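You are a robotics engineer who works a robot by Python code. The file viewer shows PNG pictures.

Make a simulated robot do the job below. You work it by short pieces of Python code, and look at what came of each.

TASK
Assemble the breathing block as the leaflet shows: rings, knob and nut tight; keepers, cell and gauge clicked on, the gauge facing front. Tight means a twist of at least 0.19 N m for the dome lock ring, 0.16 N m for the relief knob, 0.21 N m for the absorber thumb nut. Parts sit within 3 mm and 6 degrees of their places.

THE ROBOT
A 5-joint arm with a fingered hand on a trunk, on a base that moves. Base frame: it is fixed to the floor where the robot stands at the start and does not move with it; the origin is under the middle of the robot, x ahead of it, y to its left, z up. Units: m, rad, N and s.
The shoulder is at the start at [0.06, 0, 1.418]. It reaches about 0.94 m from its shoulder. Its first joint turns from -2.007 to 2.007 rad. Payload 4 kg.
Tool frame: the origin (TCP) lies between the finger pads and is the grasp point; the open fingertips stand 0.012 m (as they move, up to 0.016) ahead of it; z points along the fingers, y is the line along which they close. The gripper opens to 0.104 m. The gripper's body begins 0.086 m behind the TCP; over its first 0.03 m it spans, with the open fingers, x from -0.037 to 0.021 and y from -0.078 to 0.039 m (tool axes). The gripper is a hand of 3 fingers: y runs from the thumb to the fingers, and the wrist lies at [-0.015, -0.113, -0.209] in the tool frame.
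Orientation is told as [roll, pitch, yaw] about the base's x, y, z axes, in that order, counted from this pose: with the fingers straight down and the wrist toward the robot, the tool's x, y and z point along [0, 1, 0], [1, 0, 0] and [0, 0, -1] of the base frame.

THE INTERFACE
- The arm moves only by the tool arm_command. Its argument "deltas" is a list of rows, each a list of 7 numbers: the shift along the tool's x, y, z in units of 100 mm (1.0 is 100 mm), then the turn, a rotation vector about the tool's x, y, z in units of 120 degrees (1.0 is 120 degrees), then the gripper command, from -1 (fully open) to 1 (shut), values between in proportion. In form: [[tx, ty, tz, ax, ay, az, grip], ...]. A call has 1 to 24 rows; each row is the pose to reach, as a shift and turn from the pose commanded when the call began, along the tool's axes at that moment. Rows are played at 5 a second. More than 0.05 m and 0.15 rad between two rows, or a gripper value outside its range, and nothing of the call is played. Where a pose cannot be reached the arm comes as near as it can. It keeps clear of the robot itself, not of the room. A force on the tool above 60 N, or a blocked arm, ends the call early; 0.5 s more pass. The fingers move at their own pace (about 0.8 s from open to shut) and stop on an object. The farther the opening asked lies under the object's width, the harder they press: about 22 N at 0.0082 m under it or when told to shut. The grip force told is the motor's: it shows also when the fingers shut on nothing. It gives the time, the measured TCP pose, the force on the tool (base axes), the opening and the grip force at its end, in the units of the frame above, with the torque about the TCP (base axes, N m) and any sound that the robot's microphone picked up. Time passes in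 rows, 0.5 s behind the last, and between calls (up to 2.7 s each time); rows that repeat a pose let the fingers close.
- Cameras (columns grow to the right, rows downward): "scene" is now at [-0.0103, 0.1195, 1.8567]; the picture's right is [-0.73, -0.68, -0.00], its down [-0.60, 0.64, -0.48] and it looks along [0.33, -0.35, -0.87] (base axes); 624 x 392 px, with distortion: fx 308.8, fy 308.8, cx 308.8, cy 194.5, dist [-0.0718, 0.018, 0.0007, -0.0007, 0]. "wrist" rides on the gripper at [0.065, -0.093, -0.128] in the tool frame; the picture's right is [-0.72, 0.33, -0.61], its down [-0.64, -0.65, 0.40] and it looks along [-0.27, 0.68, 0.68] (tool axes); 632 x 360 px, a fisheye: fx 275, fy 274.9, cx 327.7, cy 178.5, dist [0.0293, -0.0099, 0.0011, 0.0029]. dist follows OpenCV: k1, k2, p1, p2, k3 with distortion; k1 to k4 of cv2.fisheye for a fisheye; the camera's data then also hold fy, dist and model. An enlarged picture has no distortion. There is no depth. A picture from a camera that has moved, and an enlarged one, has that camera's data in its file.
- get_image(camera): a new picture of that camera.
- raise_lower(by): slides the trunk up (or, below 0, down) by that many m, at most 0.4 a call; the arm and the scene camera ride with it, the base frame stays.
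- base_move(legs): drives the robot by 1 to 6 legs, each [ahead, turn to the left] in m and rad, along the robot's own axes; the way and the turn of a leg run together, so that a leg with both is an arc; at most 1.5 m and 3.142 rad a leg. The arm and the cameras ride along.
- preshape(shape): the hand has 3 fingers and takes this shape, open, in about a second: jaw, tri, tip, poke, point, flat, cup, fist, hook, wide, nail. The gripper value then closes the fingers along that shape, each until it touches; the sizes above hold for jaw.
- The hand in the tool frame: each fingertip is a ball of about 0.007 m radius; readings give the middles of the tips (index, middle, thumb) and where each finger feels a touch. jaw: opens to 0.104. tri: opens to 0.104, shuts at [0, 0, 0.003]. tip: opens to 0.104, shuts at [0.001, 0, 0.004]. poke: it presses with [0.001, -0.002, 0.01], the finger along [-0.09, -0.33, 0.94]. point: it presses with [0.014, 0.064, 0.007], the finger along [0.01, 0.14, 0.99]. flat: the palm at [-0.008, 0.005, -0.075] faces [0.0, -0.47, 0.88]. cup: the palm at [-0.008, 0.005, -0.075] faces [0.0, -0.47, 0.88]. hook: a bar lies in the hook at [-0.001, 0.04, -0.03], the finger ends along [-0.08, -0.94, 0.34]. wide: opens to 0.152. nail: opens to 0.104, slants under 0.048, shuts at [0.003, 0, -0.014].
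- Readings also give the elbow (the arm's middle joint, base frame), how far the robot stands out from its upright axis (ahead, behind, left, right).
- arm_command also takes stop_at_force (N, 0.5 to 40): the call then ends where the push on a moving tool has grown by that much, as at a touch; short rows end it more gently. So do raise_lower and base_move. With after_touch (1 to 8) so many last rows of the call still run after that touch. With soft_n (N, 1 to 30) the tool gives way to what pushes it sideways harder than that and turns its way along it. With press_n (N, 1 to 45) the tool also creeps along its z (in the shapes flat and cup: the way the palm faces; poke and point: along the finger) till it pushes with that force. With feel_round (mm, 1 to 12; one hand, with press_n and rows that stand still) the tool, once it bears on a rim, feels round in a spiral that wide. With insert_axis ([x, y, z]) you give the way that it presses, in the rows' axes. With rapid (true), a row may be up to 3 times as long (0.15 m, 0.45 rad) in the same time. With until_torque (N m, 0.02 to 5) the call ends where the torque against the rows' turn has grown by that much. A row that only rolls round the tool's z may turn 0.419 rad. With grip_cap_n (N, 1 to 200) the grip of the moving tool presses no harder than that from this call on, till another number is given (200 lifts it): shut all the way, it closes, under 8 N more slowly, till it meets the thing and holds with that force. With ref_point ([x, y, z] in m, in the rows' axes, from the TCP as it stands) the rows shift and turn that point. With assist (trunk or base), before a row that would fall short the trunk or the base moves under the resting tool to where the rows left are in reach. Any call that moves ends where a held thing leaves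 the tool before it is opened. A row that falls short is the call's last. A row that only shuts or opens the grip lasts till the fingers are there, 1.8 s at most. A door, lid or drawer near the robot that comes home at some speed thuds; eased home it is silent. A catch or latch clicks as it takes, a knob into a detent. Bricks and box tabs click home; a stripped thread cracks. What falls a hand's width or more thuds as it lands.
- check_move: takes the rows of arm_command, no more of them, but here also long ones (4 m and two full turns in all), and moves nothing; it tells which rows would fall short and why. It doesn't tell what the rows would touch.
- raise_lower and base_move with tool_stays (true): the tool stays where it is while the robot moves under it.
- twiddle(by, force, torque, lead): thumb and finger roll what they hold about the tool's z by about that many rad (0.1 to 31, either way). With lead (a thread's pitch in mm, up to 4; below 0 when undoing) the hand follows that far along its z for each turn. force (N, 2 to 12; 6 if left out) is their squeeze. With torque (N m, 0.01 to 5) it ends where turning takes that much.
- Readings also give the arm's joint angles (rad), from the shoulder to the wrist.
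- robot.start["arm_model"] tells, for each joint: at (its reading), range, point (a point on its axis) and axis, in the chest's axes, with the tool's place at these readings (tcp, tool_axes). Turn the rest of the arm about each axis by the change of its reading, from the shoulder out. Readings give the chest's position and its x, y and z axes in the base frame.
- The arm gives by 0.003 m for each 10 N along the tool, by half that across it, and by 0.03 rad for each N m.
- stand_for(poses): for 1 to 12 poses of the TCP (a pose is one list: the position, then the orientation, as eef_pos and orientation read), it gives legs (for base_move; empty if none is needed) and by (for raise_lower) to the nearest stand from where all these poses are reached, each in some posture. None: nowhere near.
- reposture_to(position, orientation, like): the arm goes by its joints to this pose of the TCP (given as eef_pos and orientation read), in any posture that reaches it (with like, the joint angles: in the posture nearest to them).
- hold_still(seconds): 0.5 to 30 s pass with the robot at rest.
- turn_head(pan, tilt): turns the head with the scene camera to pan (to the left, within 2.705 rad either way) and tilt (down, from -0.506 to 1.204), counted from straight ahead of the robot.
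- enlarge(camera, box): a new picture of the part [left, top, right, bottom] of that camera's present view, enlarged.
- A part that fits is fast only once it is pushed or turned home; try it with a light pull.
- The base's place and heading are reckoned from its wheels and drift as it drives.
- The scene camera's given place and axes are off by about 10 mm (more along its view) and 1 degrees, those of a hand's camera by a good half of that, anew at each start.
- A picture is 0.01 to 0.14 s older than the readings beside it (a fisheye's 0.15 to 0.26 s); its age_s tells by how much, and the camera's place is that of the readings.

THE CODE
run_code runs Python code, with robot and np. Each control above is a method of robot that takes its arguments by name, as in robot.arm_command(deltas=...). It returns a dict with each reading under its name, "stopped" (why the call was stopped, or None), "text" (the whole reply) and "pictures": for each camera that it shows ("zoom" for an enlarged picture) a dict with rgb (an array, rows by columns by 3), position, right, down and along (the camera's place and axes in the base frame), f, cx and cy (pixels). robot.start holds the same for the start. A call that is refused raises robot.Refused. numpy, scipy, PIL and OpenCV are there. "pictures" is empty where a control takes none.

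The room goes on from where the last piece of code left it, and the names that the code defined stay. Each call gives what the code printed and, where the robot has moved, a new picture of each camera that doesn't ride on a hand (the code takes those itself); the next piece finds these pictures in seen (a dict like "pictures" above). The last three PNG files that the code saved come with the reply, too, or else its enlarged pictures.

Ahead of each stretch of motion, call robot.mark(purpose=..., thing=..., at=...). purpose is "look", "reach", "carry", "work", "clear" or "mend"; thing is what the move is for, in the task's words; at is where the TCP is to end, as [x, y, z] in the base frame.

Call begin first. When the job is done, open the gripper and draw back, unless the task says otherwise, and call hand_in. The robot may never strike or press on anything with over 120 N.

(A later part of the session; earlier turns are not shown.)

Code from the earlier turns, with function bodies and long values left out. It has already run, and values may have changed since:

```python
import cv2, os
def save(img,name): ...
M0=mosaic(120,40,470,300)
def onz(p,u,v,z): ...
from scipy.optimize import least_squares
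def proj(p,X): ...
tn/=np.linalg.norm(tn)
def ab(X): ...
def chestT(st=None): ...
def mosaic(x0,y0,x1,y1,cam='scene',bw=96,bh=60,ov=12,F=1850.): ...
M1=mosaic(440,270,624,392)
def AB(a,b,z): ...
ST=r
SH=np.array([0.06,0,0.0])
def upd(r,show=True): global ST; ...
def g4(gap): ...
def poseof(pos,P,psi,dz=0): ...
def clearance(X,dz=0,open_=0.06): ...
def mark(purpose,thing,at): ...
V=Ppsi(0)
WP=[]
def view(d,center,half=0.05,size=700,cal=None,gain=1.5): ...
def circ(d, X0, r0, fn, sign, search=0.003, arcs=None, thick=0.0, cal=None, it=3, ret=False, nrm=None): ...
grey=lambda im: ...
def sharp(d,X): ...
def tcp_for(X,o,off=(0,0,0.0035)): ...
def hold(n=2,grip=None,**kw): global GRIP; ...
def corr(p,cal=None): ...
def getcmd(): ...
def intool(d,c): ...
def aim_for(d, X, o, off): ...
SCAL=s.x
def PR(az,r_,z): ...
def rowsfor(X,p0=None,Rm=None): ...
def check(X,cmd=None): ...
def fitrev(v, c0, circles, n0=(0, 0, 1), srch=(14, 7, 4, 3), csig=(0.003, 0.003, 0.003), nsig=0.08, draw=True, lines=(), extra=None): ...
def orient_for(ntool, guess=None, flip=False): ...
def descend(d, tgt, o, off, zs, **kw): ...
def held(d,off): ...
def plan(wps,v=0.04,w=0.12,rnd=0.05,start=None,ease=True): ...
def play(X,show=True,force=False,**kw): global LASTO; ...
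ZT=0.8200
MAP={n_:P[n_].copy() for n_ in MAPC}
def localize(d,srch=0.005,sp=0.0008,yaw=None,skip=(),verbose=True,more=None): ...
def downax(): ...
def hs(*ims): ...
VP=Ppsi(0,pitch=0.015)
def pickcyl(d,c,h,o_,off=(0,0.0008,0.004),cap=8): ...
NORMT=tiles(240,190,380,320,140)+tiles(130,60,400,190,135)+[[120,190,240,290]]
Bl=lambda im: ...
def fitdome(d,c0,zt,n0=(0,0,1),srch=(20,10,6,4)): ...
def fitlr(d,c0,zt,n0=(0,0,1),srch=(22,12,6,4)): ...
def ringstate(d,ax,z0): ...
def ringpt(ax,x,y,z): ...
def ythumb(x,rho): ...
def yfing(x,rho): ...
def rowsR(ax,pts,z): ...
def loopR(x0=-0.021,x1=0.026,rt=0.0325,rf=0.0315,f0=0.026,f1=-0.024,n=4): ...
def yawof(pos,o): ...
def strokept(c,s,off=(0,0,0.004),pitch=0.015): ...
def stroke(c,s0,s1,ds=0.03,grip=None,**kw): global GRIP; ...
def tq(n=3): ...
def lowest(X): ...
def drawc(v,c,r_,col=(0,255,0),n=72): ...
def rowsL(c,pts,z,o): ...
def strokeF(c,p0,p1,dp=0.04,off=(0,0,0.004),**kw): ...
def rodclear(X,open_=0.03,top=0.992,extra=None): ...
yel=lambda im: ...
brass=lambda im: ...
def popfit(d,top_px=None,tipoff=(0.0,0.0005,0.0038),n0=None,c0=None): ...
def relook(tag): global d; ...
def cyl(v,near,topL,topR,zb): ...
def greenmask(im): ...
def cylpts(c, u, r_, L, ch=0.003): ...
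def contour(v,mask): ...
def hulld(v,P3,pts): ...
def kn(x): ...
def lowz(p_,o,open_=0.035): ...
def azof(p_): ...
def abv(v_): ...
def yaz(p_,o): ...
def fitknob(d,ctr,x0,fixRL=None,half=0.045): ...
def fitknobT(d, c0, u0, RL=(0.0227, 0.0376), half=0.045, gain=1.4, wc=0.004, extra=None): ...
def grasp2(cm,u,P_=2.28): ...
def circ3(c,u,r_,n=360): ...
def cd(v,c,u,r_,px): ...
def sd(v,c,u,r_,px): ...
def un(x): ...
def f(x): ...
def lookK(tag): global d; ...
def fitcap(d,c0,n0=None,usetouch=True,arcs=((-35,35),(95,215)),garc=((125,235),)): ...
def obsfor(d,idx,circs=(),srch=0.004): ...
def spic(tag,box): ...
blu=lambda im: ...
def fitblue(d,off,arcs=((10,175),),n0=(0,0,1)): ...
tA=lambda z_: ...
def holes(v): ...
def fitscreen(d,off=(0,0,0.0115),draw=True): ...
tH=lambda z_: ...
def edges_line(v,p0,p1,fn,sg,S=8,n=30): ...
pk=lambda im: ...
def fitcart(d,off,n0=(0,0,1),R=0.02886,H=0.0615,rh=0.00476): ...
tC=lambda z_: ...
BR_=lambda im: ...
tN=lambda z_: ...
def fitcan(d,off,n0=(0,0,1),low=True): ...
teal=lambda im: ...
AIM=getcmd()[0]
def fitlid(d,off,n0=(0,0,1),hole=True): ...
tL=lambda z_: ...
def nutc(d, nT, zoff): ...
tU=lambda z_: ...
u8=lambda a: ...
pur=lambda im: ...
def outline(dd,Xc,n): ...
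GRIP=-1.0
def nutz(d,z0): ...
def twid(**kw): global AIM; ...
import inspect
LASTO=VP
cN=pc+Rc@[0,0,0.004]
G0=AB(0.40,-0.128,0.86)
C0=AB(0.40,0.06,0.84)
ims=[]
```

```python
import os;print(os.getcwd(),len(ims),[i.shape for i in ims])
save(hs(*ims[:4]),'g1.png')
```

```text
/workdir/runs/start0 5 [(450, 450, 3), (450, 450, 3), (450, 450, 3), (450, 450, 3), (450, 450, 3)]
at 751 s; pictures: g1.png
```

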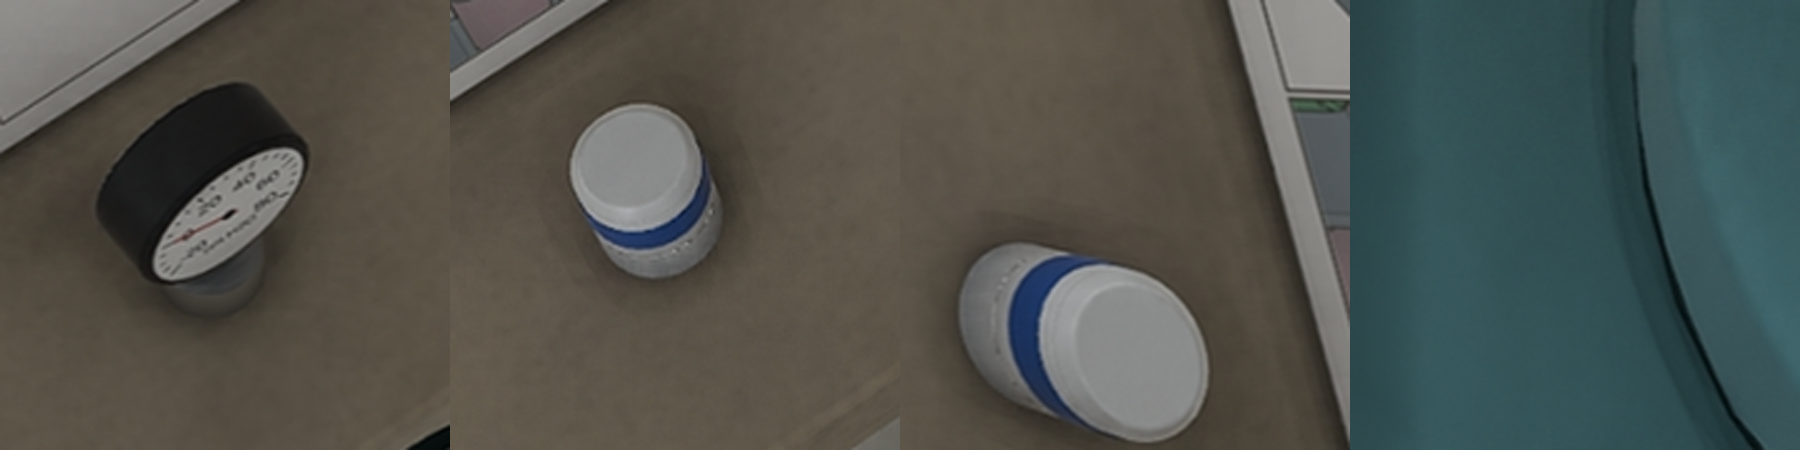

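```python
m=corr(M0,SCAL);uv=proj(M0,G0)[0];x0_,y0_=int(uv[0])-90,int(uv[1])-90
cr=M0['rgb'][y0_:y0_+180,x0_:x0_+180];up=cv2.resize(cr,None,fx=5,fy=5,interpolation=cv2.INTER_CUBIC)
gy=up.mean(2);mk=(gy>75).astype(np.uint8);n_,lab=cv2.connectedComponents(mk);l_=lab[int(200*2),int(250*2)]
print(n_,l_)
from scipy.spatial import ConvexHull
pts_=np.argwhere(lab==l_)[:,::-1];H_c=cv2.convexHull(pts_.astype(np.int32))[:,0,:].astype(float)
UV=(H_c+0.5)/5-0.5+[x0_,y0_];print(len(UV))
def dialpts(x,t):
    nrm=AB(np.cos(x[3]),np.sin(x[3]),0);s_=np.cross([0,0,1.],nrm)
    return AB(x[0],x[1],x[2])+x[4]*(np.cos(t)[:,None]*s_+np.sin(t)[:,None]*np.array([0,0,1.]))
tt_=np.linspace(0,2*np.pi,720)
from scipy.spatial import cKDTree
for zc in (0.865,0.875):
    def f(y):
        x=[y[0],y[1],zc,y[2],y[3]];return cKDTree(proj(m,dialpts(x,tt_))).query(UV)[0]
    s=least_squares(f,[0.39,-0.128,np.pi,0.02],x_scale=[1e-3,1e-3,0.02,1e-3],diff_step=1e-4,loss='soft_l1',f_scale=0.3);print(zc,s.x,np.degrees(s.x[2]),np.median(s.fun))
for p_ in H_c: cv2.circle(up,(int(p_[0]),int(p_[1])),2,(0,255,0),-1)
save(np.clip(up*1.5,0,255).astype(np.uint8),'g1.png')
```

```text
53 16
69
0.865 [ 0.3953 -0.1379  3.1756  0.0221] 181.9509637867883 0.0699100396304317
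0.875 [ 0.391  -0.1354  3.1746  0.0219] 181.88867586859266 0.07269887375062406
at 751 s; pictures: g1.png
```

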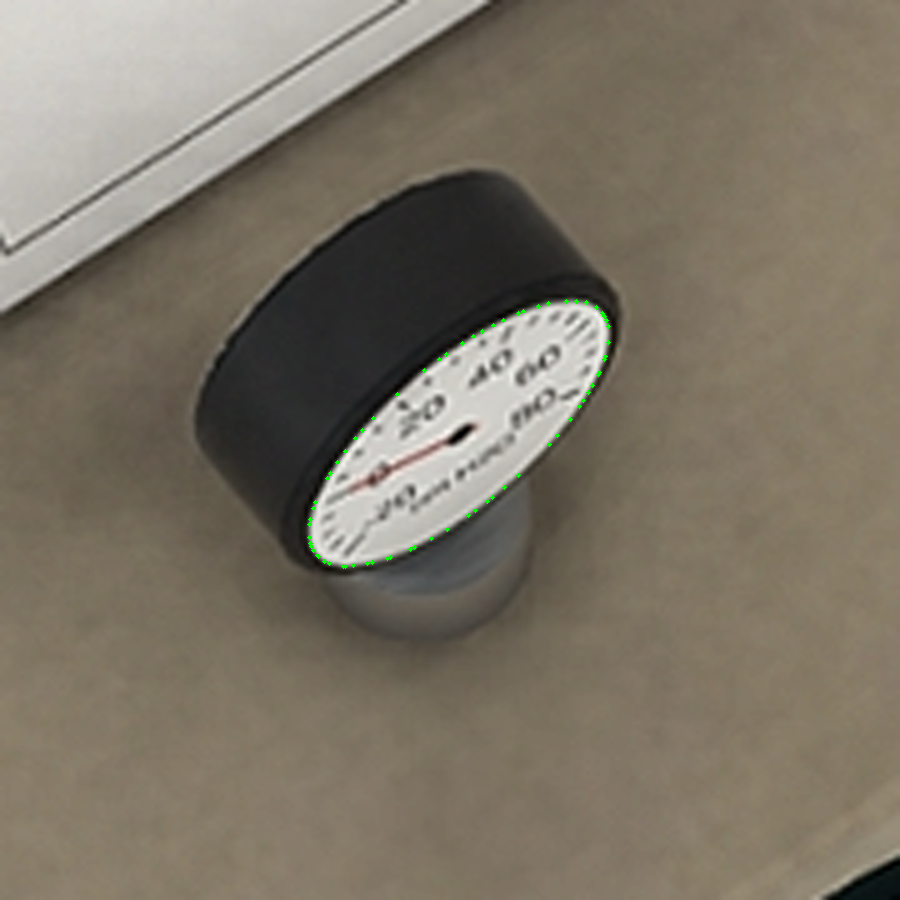

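```python
def cp(mm,px,py,X,scale=2.5):
    uv=proj(mm,X)[0];return uv+((np.array([px,py])+0.5)/scale-0.5-89.5)
# gauge foot in M0
ft=(np.array([430,555])+0.5)/5-0.5+[x0_,y0_];print('gauge foot',ab(onz(m,*ft,ZT)))
# cell top centre in M0 and M1
r0=cp(M0,635-450,157,C0);r1=cp(M1,1140-900,355,C0)
for z_ in (0.855,0.86,0.865,0.87): print(z_,ab(onz(m,*r0,z_)).round(4),ab(onz(corr(M1,SCAL),*r1,z_)).round(4))
print('cell foot',ab(onz(m,*cp(M0,667-450,225,C0),ZT)))
s_=ab(chestT()[0]+chestT()[1]@SH);print('shoulder',s_)
pc,Rc=getcmd()
for back in (0.18,0.22,0.26,0.30):
    sh=AB(back,0,0);out=[]
    for nm,X in (('gauge',AB(0.403,-0.135,0.88)),('gaugeHi',AB(0.403,-0.135,1.02)),('cell',AB(0.40,0.055,0.85)),('o2',AB(0.547,-0.5153,0.90)),('o2hi',AB(0.547,-0.5153,0.99))):
        R_,q,ok=poseof(X+sh,*V)
        t=robot.check_move(deltas=rowsfor(np.array([np.r_[X+sh,V,0]]),pc,Rc))['text'].split('\n')[0][:60]
        print(back,nm,np.round(azof(X+sh),3),round(yaz(X+sh,V),1),ok,q.round(2),t)
```

```text
gauge foot [ 0.4033 -0.1368  0.82  ]
0.855 [0.4074 0.049  0.855 ] [0.3978 0.0489 0.855 ]
0.86 [0.4052 0.0493 0.86  ] [0.3953 0.0498 0.86  ]
0.865 [0.403  0.0496 0.865 ] [0.3929 0.0507 0.865 ]
0.87 [0.4008 0.0499 0.87  ] [0.3905 0.0516 0.87  ]
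cell foot [0.4038 0.0495 0.82  ]
shoulder [ 0.3147 -0.1507  1.4199]
0.18 gauge [3.353 0.269] 0.1 True [-0.04  1.54  0.    2.26  0.   -1.3   0.  ] would fall short: row 1 (row 1: the arm can't take that pose
0.18 gaugeHi [3.353 0.269] 0.1 False [-0.04  1.08  0.    2.64  0.   -1.22  0.  ] would fall short: row 1 (row 1: the arm can't take that pose
0.18 cell [37.788  0.336] 35.2 True [-0.65  1.53  0.    2.05  0.   -1.09  0.  ] would fall short: row 1 (row 1: the arm can't take that pose
0.18 o2 [-41.483   0.55 ] -43.1 True [ 0.72  1.37  0.    1.61  0.   -0.48  0.  ] every row is in reach
0.18 o2hi [-41.483   0.55 ] -43.1 True [ 0.72  1.11  0.    1.8   0.   -0.42  0.  ] every row is in reach
0.22 gauge [2.919 0.309] 0.1 True [-0.04  1.48  0.    2.19  0.   -1.17  0.  ] would fall short: row 1 (row 1: the arm can't take that pose
0.22 gaugeHi [2.919 0.309] 0.1 True [-0.04  1.01  0.    2.56  0.   -1.07  0.  ] would fall short: row 1 (row 1: the arm can't take that pose
0.22 cell [33.971  0.368] 31.6 True [-0.59  1.5   0.    1.99  0.   -1.    0.  ] would fall short: row 1 (row 1: the arm can't take that pose
0.22 o2 [-38.869   0.581] -40.4 True [ 0.67  1.39  0.    1.49  0.   -0.39  0.  ] every row is in reach
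0.22 o2hi [-38.869   0.581] -40.4 True [ 0.67  1.14  0.    1.69  0.   -0.34  0.  ] every row is in reach
0.26 gauge [2.584 0.349] 0.1 True [-0.04  1.43  0.    2.12  0.   -1.05  0.  ] would fall short: row 1 (row 1: the arm can't take that pose
0.26 gaugeHi [2.584 0.349] 0.1 True [-0.04  0.98  0.    2.46  0.   -0.94  0.  ] would fall short: row 1 (row 1: the arm can't take that pose
0.26 cell [30.783  0.402] 28.6 True [-0.53  1.49  0.    1.91  0.   -0.9   0.  ] would fall short: row 1 (row 1: the arm can't take that pose
0.26 o2 [-36.521   0.613] -38.0 True [ 0.63  1.43  0.    1.35  0.   -0.29  0.  ] every row is in reach
0.26 o2hi [-36.521   0.613] -37.9 True [ 0.63  1.19  0.    1.56  0.   -0.25  0.  ] every row is in reach
0.3 gauge [2.318 0.389] 0.1 True [-0.04  1.4   0.    2.03  0.   -0.94  0.  ] would fall short: row 1 (row 1: the arm can't take that pose
0.3 gaugeHi [2.318 0.389] 0.1 True [-0.04  0.96  0.    2.36  0.   -0.82  0.  ] would fall short: row 1 (row 1: the arm can't take that pose
0.3 cell [28.097  0.437] 26.1 True [-0.49  1.47  0.    1.82  0.   -0.8   0.  ] would fall short: row 1 (row 1: the arm can't take that pose
0.3 o2 [-34.407   0.645] -35.8 True [ 0.59  1.49  0.    1.2   0.   -0.19  0.  ] every row is in reach
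0.3 o2hi [-34.407   0.645] -35.8 True [ 0.59  1.24  0.    1.42  0.   -0.16  0.  ] every row is in reach
at 751 s; pictures: scene
```

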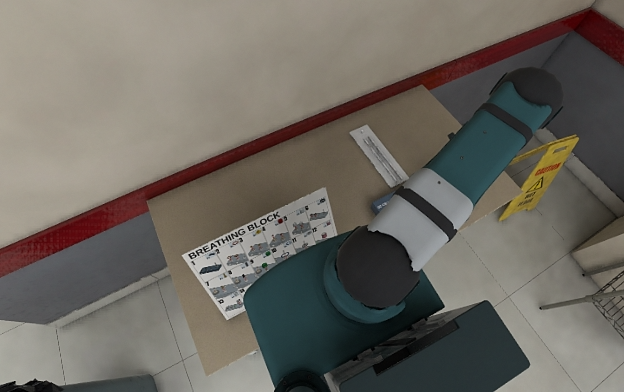

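```python
cmd=getcmd()
for back in (0.20,0.24,0.28):
    sh=AB(back,0,0)
    for nm,X in (('gauge',AB(0.403,-0.136,0.88)),('gaugeHi',AB(0.403,-0.136,1.0)),('cell',AB(0.403,0.05,0.85))):
        Xp=plan([(PR(-30,0.42,1.0),V,0),(X+sh,V,0)])
        print(back,nm,check(Xp,cmd)[:200],clearance(np.array([np.r_[X+sh,V,0]])) if 0 else '')
# obstacles on the floor to the right
sc=corr(robot.get_image(camera='scene')['pictures']['scene'],SCAL)
for nm,uv in (('sign1',(502,219)),('sign2',(532,207)),('trolley',(541,307)),('trolley2',(553,272)),('box',(580,252)),('bin',(155,378))):
    print(nm,ab(onz(sc,*uv,0.0)).round(2))
```

```text
0.2 gauge every row is in reach 
0.2 gaugeHi every row is in reach 
0.2 cell every row is in reach 
0.24 gauge every row is in reach 
0.24 gaugeHi every row is in reach 
0.24 cell every row is in reach 
0.28 gauge every row is in reach 
0.28 gaugeHi every row is in reach 
0.28 cell every row is in reach 
sign1 [ 0.34 -1.52  0.  ]
sign2 [ 0.31 -1.78 -0.  ]
trolley [-0.2  -1.34 -0.  ]
trolley2 [-0.09 -1.56  0.  ]
box [-0.08 -1.83  0.  ]
bin [0.5  0.76 0.  ]
at 751 s; pictures: scene
```

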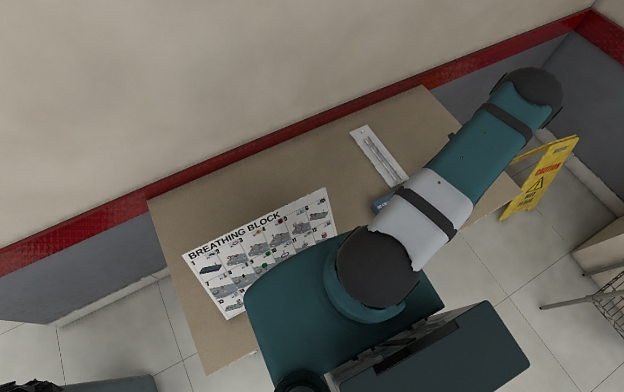

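```python
up_=AB(0.50,-0.715,1.05)
mark('clear','absorber thumb nut',up_)
r=hold(1,grip=g4(0.052),grip_cap_n=200)
X=plan([(AIM+[0,0,0.035],LASTO,GRIP),(up_,VP,GRIP)],v=0.025,w=0.1,rnd=0.02)
r=play(X)
upd(robot.preshape(shape='tri'));GRIP=-1.0
mark('reach','O2 cell',up_-tn*0.22)
r=upd(robot.base_move(legs=[[-0.22,0.0]]));print(r['robot x, y, heading'],r['chest position'])
AIM=getcmd()[0];print(ab(AIM),ab(chestT()[0]+chestT()[1]@SH))
```

```text
t 752.3 ab [ 0.5223 -0.7432  0.9962] o [0.217, -0.019, -1.729] F [-0.2, 0.0, 0.2] T [-0.01, -0.02, -0.03] gap 0.0521 gf 0.1 stop None {'mean force': [-0.33, -0.46, -0.09], "joints allow a turn about the tool's z of": [0.0, 0.0]}
t 753.7 ab [ 0.5001 -0.7155  1.0514] o [0.001, -0.017, -1.461] F [0.0, 0.6, 0.0] T [-0.04, 0.02, 0.0] gap 0.0524 gf 0.1 stop None {"joints allow a turn about the tool's z of": [0.0, 0.0]}
   meas-aim mm [ 0.1 -0.5  1.4]
t 754.6 ab [ 0.5005 -0.716   1.0514] o [0.001, -0.015, -1.463] F [-0.1, 0.7, -0.2] T [-0.02, 0.01, 0.03] gap 0.1022 gf 0.1 stop None {}
t 756.9 ab [ 0.2813 -0.7085  1.051 ] o [0.002, -0.015, -1.466] F [0.1, -0.2, 0.0] T [-0.01, 0.02, 0.02] gap 0.0991 gf 0.2 stop None {}
[0.0103, -0.1483, -0.221] [0.0117, -0.1455, 1.4201]
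[ 0.2809 -0.7075  1.0507] [ 0.0975 -0.1432  1.4201]
at 757 s; pictures: scene
```

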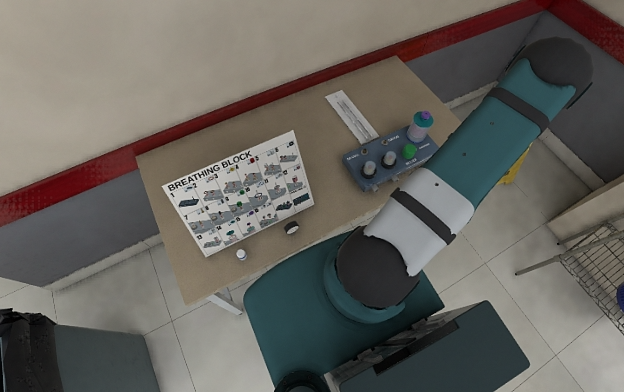

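```python
Zb=mosaic(335,100,445,200);Zc=mosaic(220,205,320,270)
Zbc=corr(Zb,SCAL);Zcc=corr(Zc,SCAL)
a_=Zb['rgb'].copy();b_=Zc['rgb'].copy()
def mk_(im,cam,X,col=(255,0,0)):
    u=proj(cam,X)[0];cv2.drawMarker(im,(int(round(u[0])),int(round(u[1]))),col,cv2.MARKER_CROSS,9,1)
for X in (AB(0.547,-0.5153,0.8873),AB(0.547,-0.612,0.887),AB(0.521,-0.743,0.998),AB(0.4583,-0.653,0.9214),AB(0.4618,-0.4761,0.927),AB(0.4626,-0.5659,0.927)): mk_(a_,Zbc,X)
for X in (AB(0.403,0.05,0.863),AB(0.403,0.05,0.82),AB(0.4033,-0.1368,0.82),AB(0.393,-0.137,0.87)): mk_(b_,Zcc,X)
print(a_.shape,b_.shape)
save(cv2.resize(hs(a_,b_),None,fx=1.4,fy=1.4,interpolation=cv2.INTER_CUBIC),'g1.png')
```

```text
(611, 681, 3) (393, 608, 3)
at 757 s; pictures: g1.png
```

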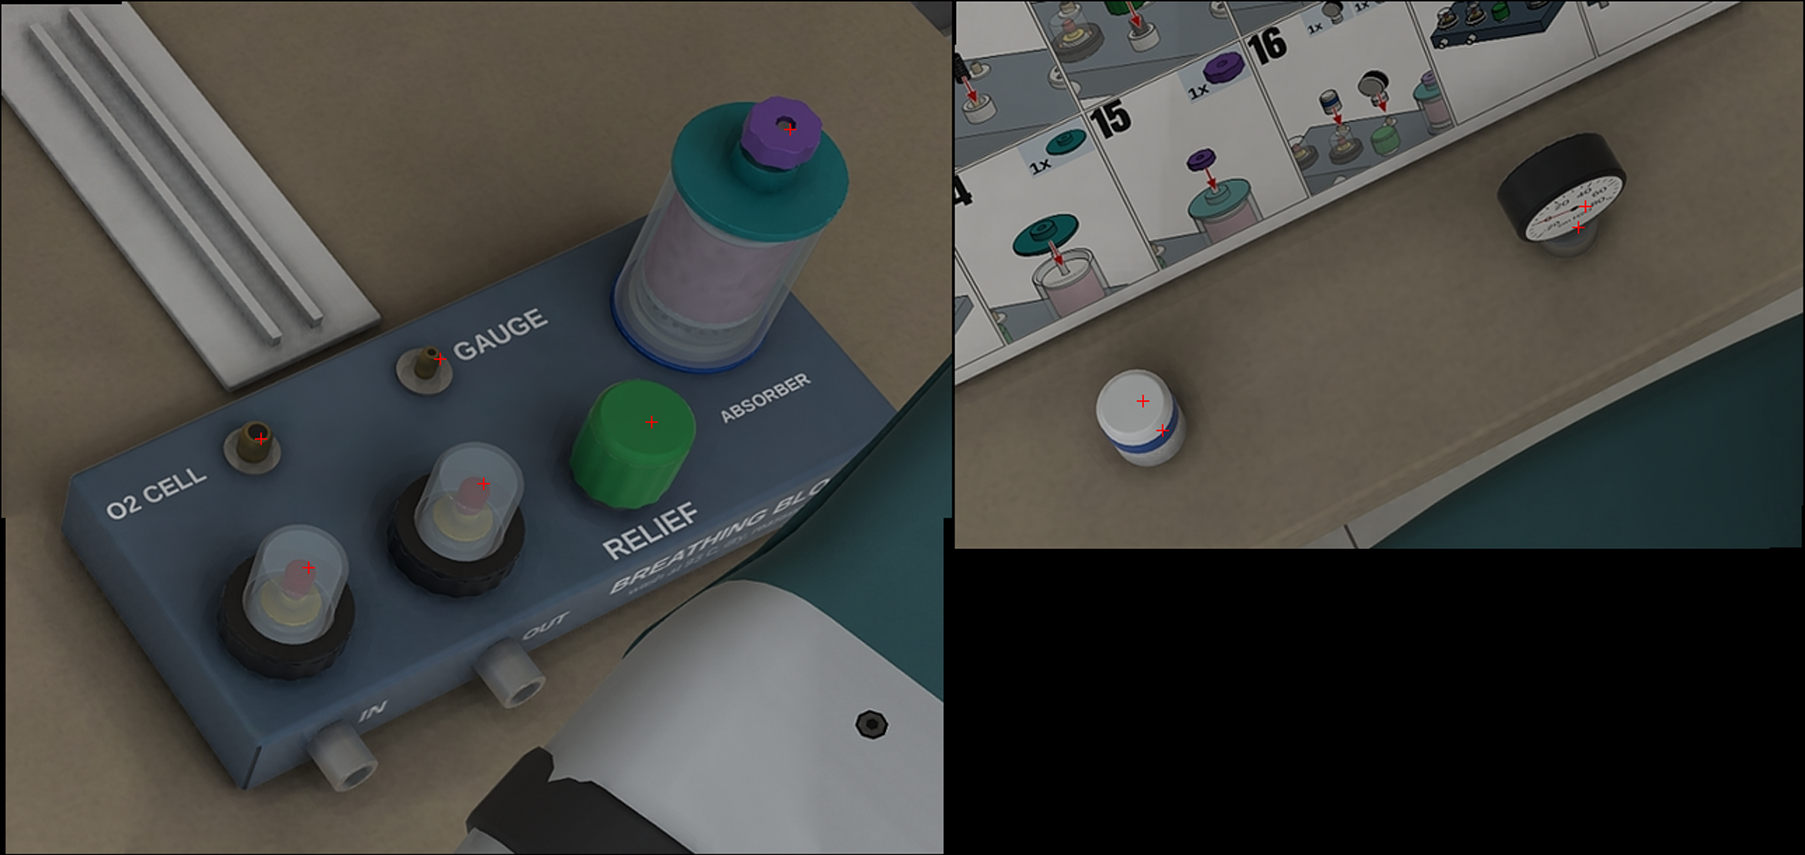

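```python
cell=AB(0.403,0.054,0.863)
hv=tcp_for(cell+[0,0,0.04],V,(0,0,0.004))
X=plan([(PR(-45,0.42,1.04),V,g4(0.08)),(PR(0,0.335,0.99),V,g4(0.06)),(hv+[0,0,0.04],V,g4(0.055)),(hv,V,g4(0.055))],v=0.045,w=0.14,rnd=0.08)
print(len(X),clearance(X,open_=0.045),lowest(X).min(),check(X))
mark('reach','O2 cell',hv)
r=play(X)
d=spic('cell0',NORMT)
v=view(d,cell-[0,0,0.02],0.05,800)
drawc(v,cell,0.015,(255,0,0));drawc(v,np.r_[cell[:2],ZT],0.015,(255,0,0))
save(v['rgb'],'g1.png')
```

```text
20 {'upper': 0.364, 'fore': 0.219, 'hand': 0.101, 'cam': 0.214, 'fing': 0.04, 'thumb': 0.114} 0.887 every row is in reach
t 761.3 ab [0.4019 0.0551 0.9049] o [0.001, 0.003, 0.35] F [-0.7, -0.6, 0.1] T [-0.01, 0.02, 0.01] gap 0.055 gf 0.1 stop None {"joints allow a turn about the tool's z of": [0.0, 0.0]}
   meas-aim mm [-1.1  1.1 -2.1]
at 762 s; pictures: scene, g1.png
```

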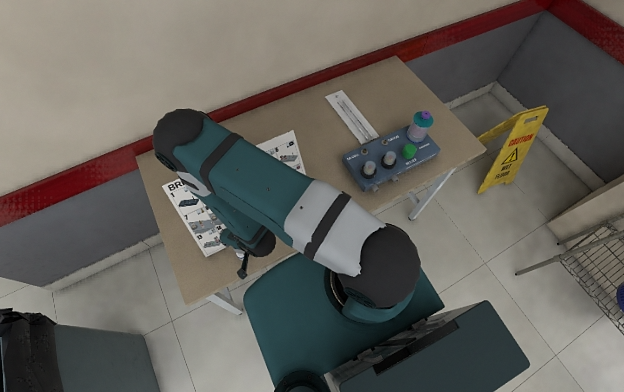

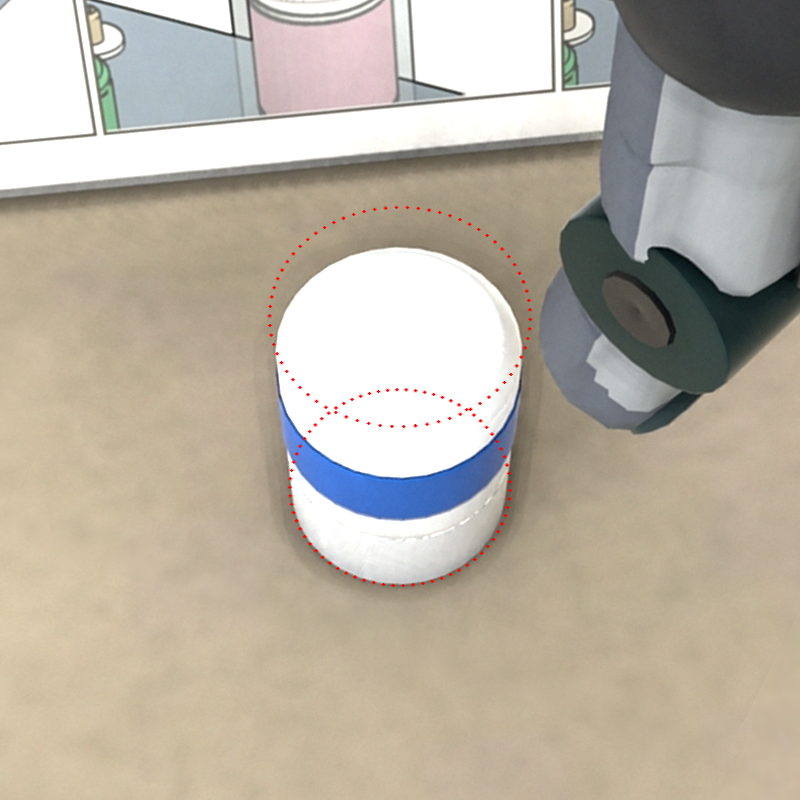

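```python
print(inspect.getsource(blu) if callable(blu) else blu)
v=view(d,cell-[0,0,0.022],0.032,900,gain=0.85)
c0=np.r_[cell[:2],ZT]
notbrown=lambda im: im[...,2]-0.6*im[...,0]
c1,n1,info=fitrev(v,c0,[(0.0148,0.0,[(120,240)],notbrown,-1)],lines=[(0.0148,0.004,0.03,1,notbrown,-1),(0.0148,0.004,0.03,-1,notbrown,-1)],csig=(0.003,0.003,0.0001),nsig=0.002)
print(ab(c1),n1,info)
for h in (0.015,0.02,0.025,0.03,0.035,0.04):
    u=proj(v,c1+[0,0,h]+(v['position']-c1)*[1,1,0]/np.linalg.norm((v['position']-c1)[:2])*0.0148)[0];cv2.putText(v['rgb'],'-%d'%(h*1000),(int(u[0]),int(u[1])+4),0,0.45,(255,0,0),1)
    u=proj(v,c1+[0,0,h])[0];cv2.putText(v['rgb'],'-c%d'%(h*1000),(int(u[0]),int(u[1])+4),0,0.45,(0,128,0),1)
save(v['rgb'],'g1.png')
```

```text
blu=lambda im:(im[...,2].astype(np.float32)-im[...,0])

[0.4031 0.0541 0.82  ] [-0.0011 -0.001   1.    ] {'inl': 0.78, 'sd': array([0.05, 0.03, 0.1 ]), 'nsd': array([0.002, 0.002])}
at 762 s; pictures: g1.png
```

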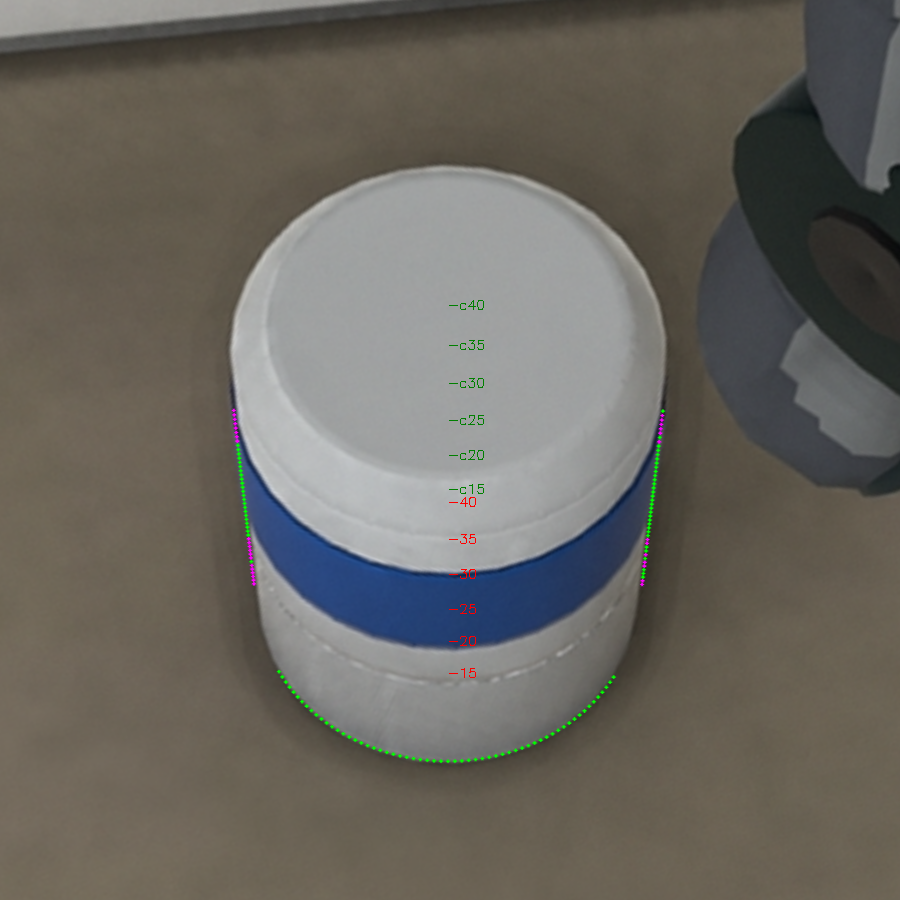

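```python
a0=aim_for(d,np.r_[c1[:2],ZT+0.025],V,(0,0.0008,0.004));a0[2]=ZT+0.025+0.004
mark('reach','O2 cell',a0)
r=pickcyl(d,c1,0.025,V,cap=16)
```

```text
Traceback (most recent call last):
  File "code291", line 3, in <module>
    r=pickcyl(d,c1,0.025,V,cap=16)
  File "code109", line 5, in pickcyl
    r=go([(a0+[0,0,0.025],o_,GRIP),(a0,o_,GRIP)],v=0.016,show=False)
  File "code21", line 79, in go
    assert 'UNREACH' not in cl and min(cl.values())>minclear,cl
           ^^^^^^^^^^^^^^^^^^^^^^^^^^^^^^^^^^^^^^^^^^^^^^^^^
AssertionError: {'upper': 0.313, 'fore': 0.192, 'hand': 0.074, 'cam': 0.2, 'fing': 0.001, 'thumb': 0.102}
at 762 s; pictures: none, as the robot has not moved
```

```python
X=plan([(a0+[0,0,0.025],V,GRIP),(a0,V,GRIP)],v=0.016)
print(clearance(X,open_=0.036),ST['fingertips'])
r=play(X)
r=hold(1,grip=1.0,grip_cap_n=16);print(ST['fingertips'])
d=spic('cell1',NORMT)
v=view(d,np.r_[c1[:2],ZT+0.02],0.032,800,gain=0.9)
save(v['rgb'],'g1.png')
```

```text
{'upper': 0.313, 'fore': 0.192, 'hand': 0.074, 'cam': 0.2, 'fing': 0.02, 'thumb': 0.082} [[0.0077, 0.0352, 0.004], [-0.0084, 0.035, 0.0038], [-0.0003, -0.0352, 0.0031]]
t 763.2 ab [0.4021 0.0514 0.8489] o [-0.003, 0.004, 0.347] F [0.3, -0.1, 0.0] T [-0.01, 0.02, 0.0] gap 0.055 gf 0.0 stop None {"joints allow a turn about the tool's z of": [0.0, 0.0]}
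   meas-aim mm [ 0.3 -1.  -0.1]
t 764.9 ab [0.4022 0.0513 0.8492] o [-0.003, 0.004, 0.347] F [-0.3, -0.8, -0.1] T [0.01, 0.0, -0.01] gap 0.0195 gf 11.5 stop None {'mean force': [-0.1, 0.09, 0.1], 'touch': [[0.0082, 0.011, 0.0044], [-0.0061, 0.0091, 0.0044], [0.0006, -0.0161, 0.0035]], "joints allow a turn about the tool's z of": [0.0, 0.0]}
[[0.0094, 0.0161, 0.0044], [-0.0092, 0.0141, 0.004], [0.0002, -0.022, 0.0043]]
at 765 s; pictures: scene, g1.png
```

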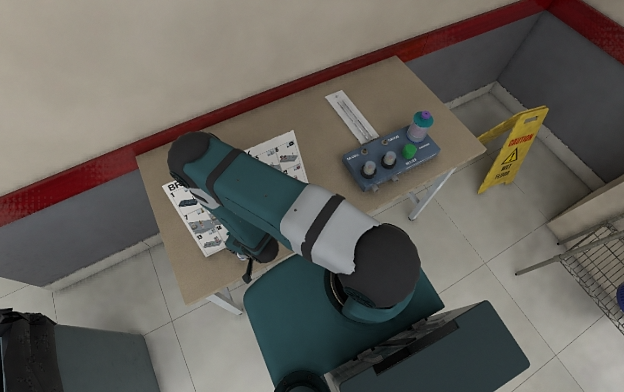

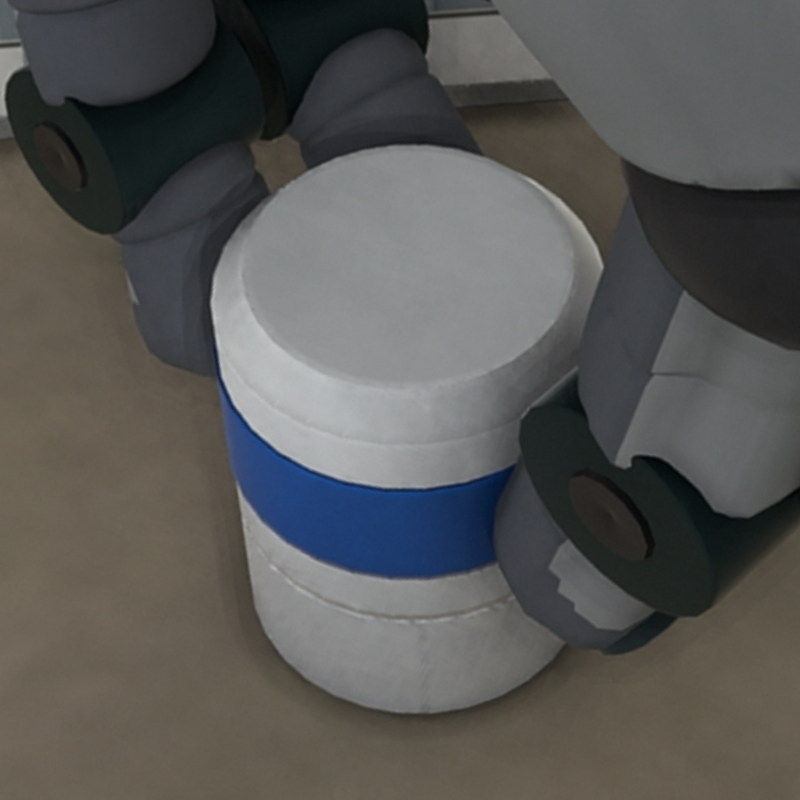

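```python
def fitcell(d,c0,gain=0.9,half=0.03):
    v=view(d,c0+[0,0,0.018],half,800,gain=gain)
    c,n,info=fitrev(v,c0,[(0.0148,0.0,[(110,215)],grey,0),(0.015,0.030,[(110,200)],blu,0),(0.015,0.0188,[(110,200)],blu,0)],lines=[(0.0148,0.002,0.012,1,grey,0)],csig=(0.003,0.003,0.001),nsig=0.05)
    return c,n,info,v
c2,n2,info,v=fitcell(d,np.r_[c1[:2],ZT]);print(ab(c2),n2,info,intool(d,c2))
offC=intool(d,c2)
port=AB(0.548,-0.513,0.8873)
hv=tcp_for(port+[0,0,0.018],V,offC)
X=plan([(AIM+[0,0,0.09],V,1),(PR(0,0.335,0.985),V,1),(AB(0.46,-0.36,0.995),V,1),(hv+[0,0,0.055],V,1),(hv,V,1)],v=0.04,w=0.12,rnd=0.06)
print(len(X),clearance(X,open_=0.025),check(X));print(np.array([ab(x[:3]) for x in X]).round(3))
save(v['rgb'],'g1.png')
```

```text
[0.4028 0.0528 0.8185] [-0.001   0.0215  0.9998] {'inl': 0.78, 'sd': array([0.43, 0.1 , 0.77]), 'nsd': array([0.004, 0.002])} [-0.0002  0.0009  0.0301]
19 {'upper': 0.331, 'fore': 0.203, 'hand': 0.085, 'cam': 0.135, 'fing': 0.039, 'thumb': 0.082} every row is in reach
[[ 0.402  0.052  0.871]
 [ 0.402  0.05   0.91 ]
 [ 0.406  0.026  0.94 ]
 [ 0.411 -0.01   0.954]
 [ 0.417 -0.048  0.963]
 [ 0.423 -0.086  0.972]
 [ 0.428 -0.125  0.98 ]
 [ 0.434 -0.164  0.985]
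 [ 0.439 -0.203  0.988]
 [ 0.444 -0.242  0.99 ]
 [ 0.449 -0.281  0.991]
 [ 0.455 -0.32   0.993]
 [ 0.466 -0.358  0.994]
 [ 0.481 -0.395  0.994]
 [ 0.5   -0.429  0.993]
 [ 0.52  -0.464  0.992]
 [ 0.539 -0.497  0.985]
 [ 0.547 -0.512  0.953]
 [ 0.547 -0.512  0.935]]
at 765 s; pictures: scene, g1.png
```

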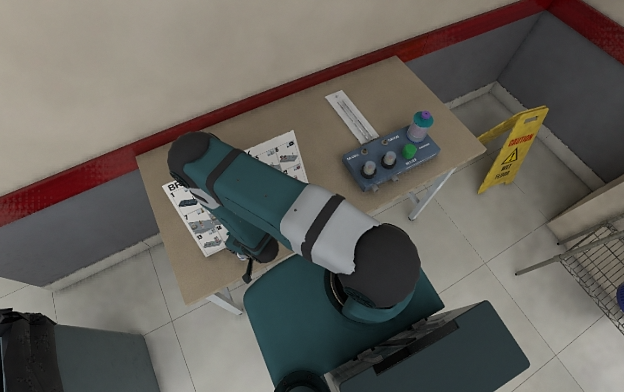

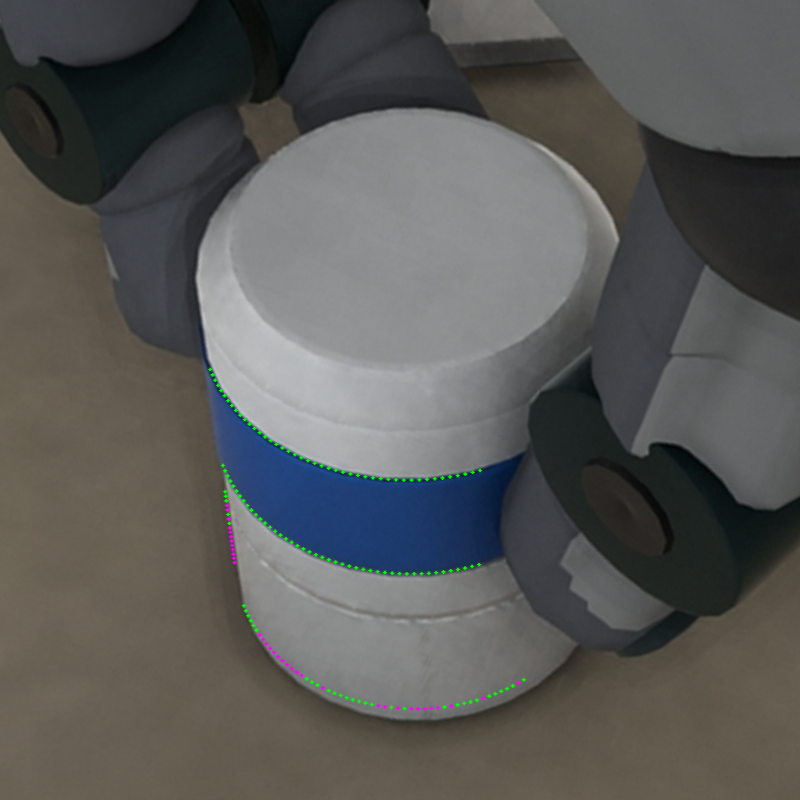

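```python
offC=np.array([0,0.0005,0.029])
hv=tcp_for(port+[0,0,0.034],V,offC)
X=plan([(AIM+[0,0,0.09],V,1),(PR(0,0.335,0.985),V,1),(AB(0.46,-0.36,0.995),V,1),(hv+[0,0,0.04],V,1),(hv,V,1)],v=0.04,w=0.12,rnd=0.06)
mark('carry','O2 cell',tcp_for(port-[0,0,0.013],V,offC))
r=play(X)
d=spic('cell2',NORMT+[[250,250,390,360]])
print(localize(d,srch=0.008,sp=0.006,yaw=0.02,skip=('in','out','ah0','ah1','ah2','ah3','ah4')))
v=view(d,MAP['o2port']+[0,0,0.02],0.05,900,gain=1.2)
drawc(v,MAP['o2port'],0.0045,(255,0,0))
save(v['rgb'],'g1.png');print(d.get('E'))
```

```text
t 769.6 ab [ 0.5495 -0.5141  0.9515] o [-0.002, -0.001, -0.891] F [0.9, 0.2, -0.2] T [0.01, -0.01, 0.02] gap 0.0175 gf 15.9 stop None {'touch': [[0.0085, 0.0129, 0.0052], [-0.0061, 0.0103, 0.0039], [0.0008, -0.0149, 0.0031]], "joints allow a turn about the tool's z of": [0.0, 0.0]}
   meas-aim mm [ 1.9 -1.4  1.2]
pnp cell2 n 11 rot [ 2.5 -0.3 -3.1] shift ab [-3.37  0.3  -1.19] res med/max 0.09 0.29
  used [0, 1, 2, 11, 16, 19, 20, 21, 22, 23, 'o2port']
[ 0.0025 -0.0003 -0.0031 -0.0033  0.0009 -0.0012]
(array([[ 1.    ,  0.0031, -0.0004],
       [-0.0031,  1.    , -0.0025],
       [ 0.0003,  0.0025,  1.    ]]), array([-0.0011,  0.0047,  0.0002]))
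at 770 s; pictures: scene, g1.png
```

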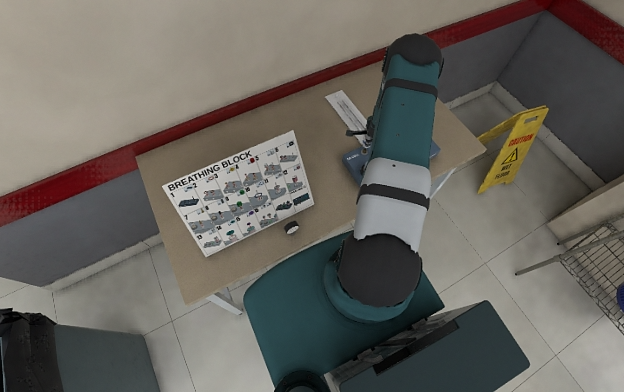

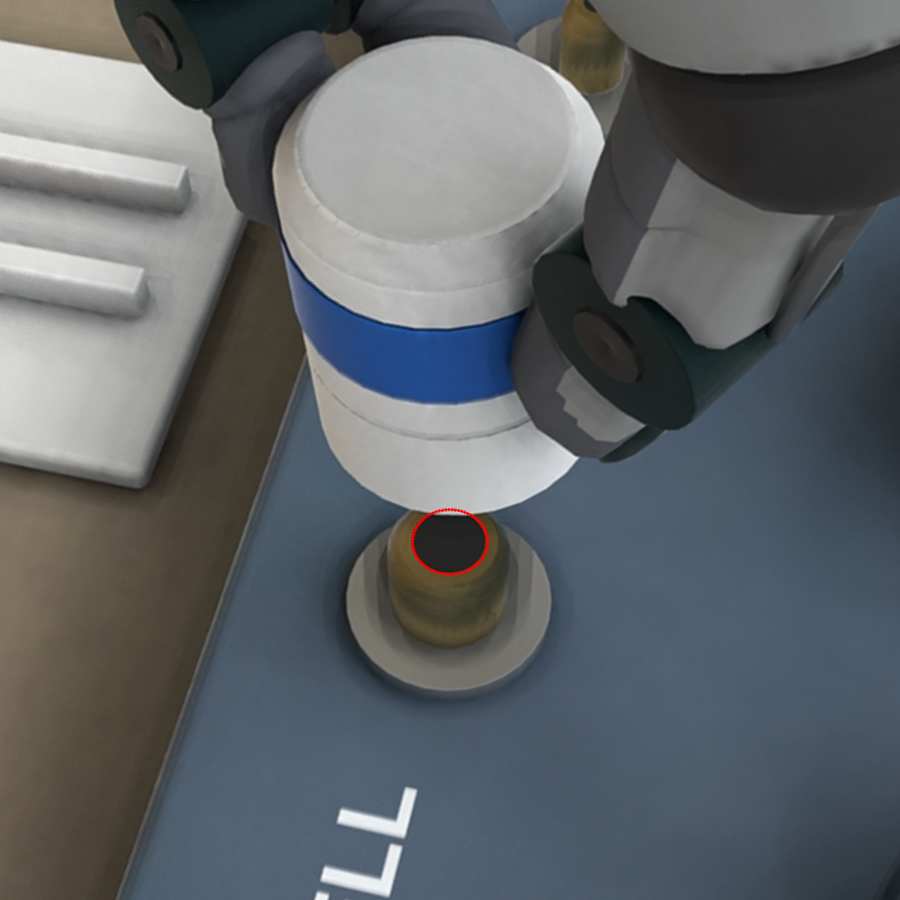

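```python
def fitcell(d,c0,gain=0.9,half=0.03):
    v=view(d,c0+[0,0,0.018],half,800,gain=gain)
    c,n,info=fitrev(v,c0,[(0.0148,0.0,[(112,235)],grey,-1),(0.015,0.030,[(110,205)],blu,1),(0.015,0.0188,[(110,205)],blu,-1),(0.0122,0.038,[(-20,30)],grey,-1)],lines=[(0.0148,0.002,0.016,1,grey,-1)],csig=(0.003,0.003,0.001),nsig=0.05)
    return c,n,info,v
c3,n3,info,v=fitcell(d,held(d,offC));print(ab(c3),abv(n3),info,intool(d,c3),ab(MAP['o2port']))
o1=circ(d,np.r_[MAP['o2port'][:2],0.8735],0.013,blu,1,0.002,arcs=[(70,290)]);print(ab(o1['X']),o1['r'],o1['inl'])
save(v['rgb'],'g1.png')
```

```text
[ 0.5453 -0.513   0.9221] [0.0552 0.0007 0.9985] {'inl': 0.9, 'sd': array([0.04, 0.08, 0.13]), 'nsd': array([0.002, 0.002])} [ 0.0008 -0.0011  0.0285] [ 0.547  -0.5153  0.8873]
[ 0.5471 -0.5153  0.8735] 0.012986641470742211 1.0
at 770 s; pictures: g1.png
```

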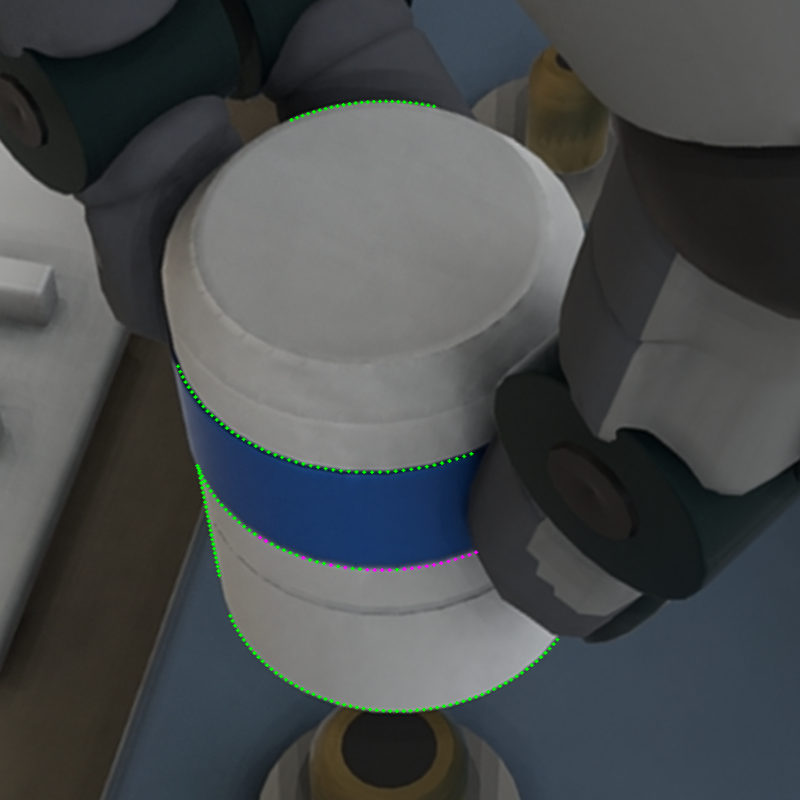

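```python
Re,te=d['E'];nt=(Re@d['R']).T@n3;offC=intool(d,c3);oC=orient_for(nt);print(nt,oC,offC)
tgt=MAP['o2port'].copy()
zs=[0.908,0.897,0.891]
X=np.array([np.r_[aim_for(d,np.r_[tgt[:2],z_],oC,offC),oC,1.0] for z_ in zs]);X[0,3:5]=(np.array(V)+np.array(oC))/2+ (np.array(oC)-np.array(V))*0.25
X[0,:3]=aim_for(d,np.r_[tgt[:2],zs[0]],tuple(X[0,3:5]),offC)
dC=d
r=play(X)
d=spic('cell3',NORMT+[[250,250,390,360]])
print(localize(d,srch=0.006,sp=0.006,yaw=0.02,skip=('in','out','ah0','ah1','ah2','ah3','ah4','o2port')))
c4,n4,info,v=fitcell(d,held(d,offC));print(ab(c4),abv(n4),info,intool(d,c4),ab(tgt))
save(v['rgb'],'g1.png')
```

```text
[ 0.0345  0.0423 -0.9985] (np.float64(2.4526541317088775), np.float64(0.054312043040594796)) [ 0.0008 -0.0011  0.0285]
t 771.1 ab [ 0.5485 -0.5158  0.9186] o [0.031, -0.04, -0.94] F [0.5, 0.1, -0.3] T [0.0, 0.02, -0.01] gap 0.0171 gf 16.1 stop None {'touch': [[0.0077, 0.0118, 0.0044], [-0.0056, 0.0095, 0.004], [0.0006, -0.0148, 0.0031]], "joints allow a turn about the tool's z of": [0.0, 0.0]}
   meas-aim mm [ 0.7 -0.8 -0.6]
pnp cell3 n 10 rot [ 0.8 -0.1 -0.9] shift ab [-3.6   0.08 -0.38] res med/max 0.04 0.08
  used [0, 1, 2, 16, 18, 19, 20, 21, 22, 23]
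[ 0.0008 -0.0001 -0.0009 -0.0035  0.0007 -0.0004]
[ 0.546  -0.5148  0.8901] [-0.0098  0.0031  0.9999] {'inl': 0.96, 'sd': array([0.04, 0.09, 0.13]), 'nsd': array([0.002, 0.002])} [ 0.001  -0.0012  0.0286] [ 0.547  -0.5153  0.8873]
at 772 s; pictures: scene, g1.png
```

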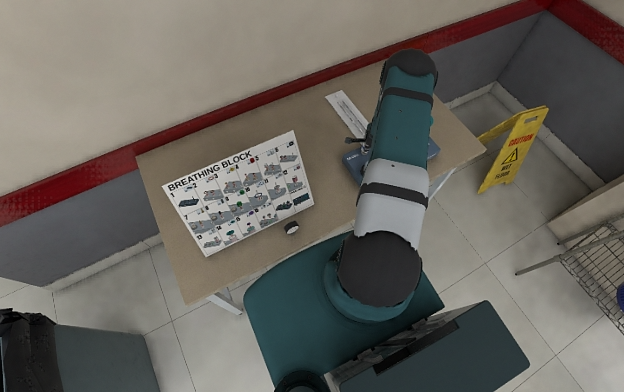

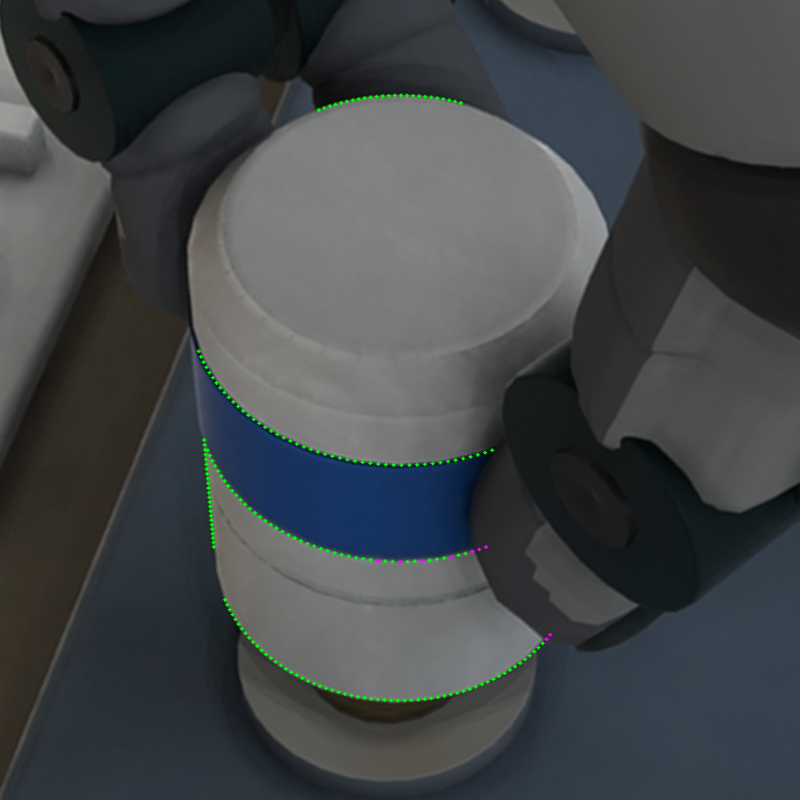

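```python
offC=intool(d,c4)
mark('work','O2 cell',aim_for(d,np.r_[tgt[:2],0.8735],oC,offC))
r=descend(d,tgt,oC,offC,[0.888,0.885,0.882,0.879,0.876,0.8735],stop_at_force=5)
print(r['text'][-300:])
```

```text
t 773.2 ab [ 0.5486 -0.5176  0.904 ] o [0.03, -0.044, -0.939] F [1.3, -2.8, 1.6] T [-0.07, -0.01, 0.01] gap 0.0171 gf 15.9 stop None {'touch': [[0.008, 0.0123, 0.0043], [-0.0056, 0.0099, 0.0048], [0.0014, -0.0149, 0.0031]], "joints allow a turn about the tool's z of": [0.0, 0.0]}
   meas-aim mm [ 0.  -2.   1.5]
0.0]
trunk travel left (down, up): [-0.933, 0.057]
robot x, y, heading: [0.0104, -0.1483, -0.221]
stands out: [0.569, 0.286, 0.326, 0.405]
chest position: [0.0107, -0.1444, 1.4203]
chest axes: [[0.9767, -0.2148, -0.0001], [0.2148, 0.9767, 0.0003], [0.0001, -0.0003, 1.0]]
head pan, tilt: [-0.45, 1.1]
at 773 s; pictures: scene
```

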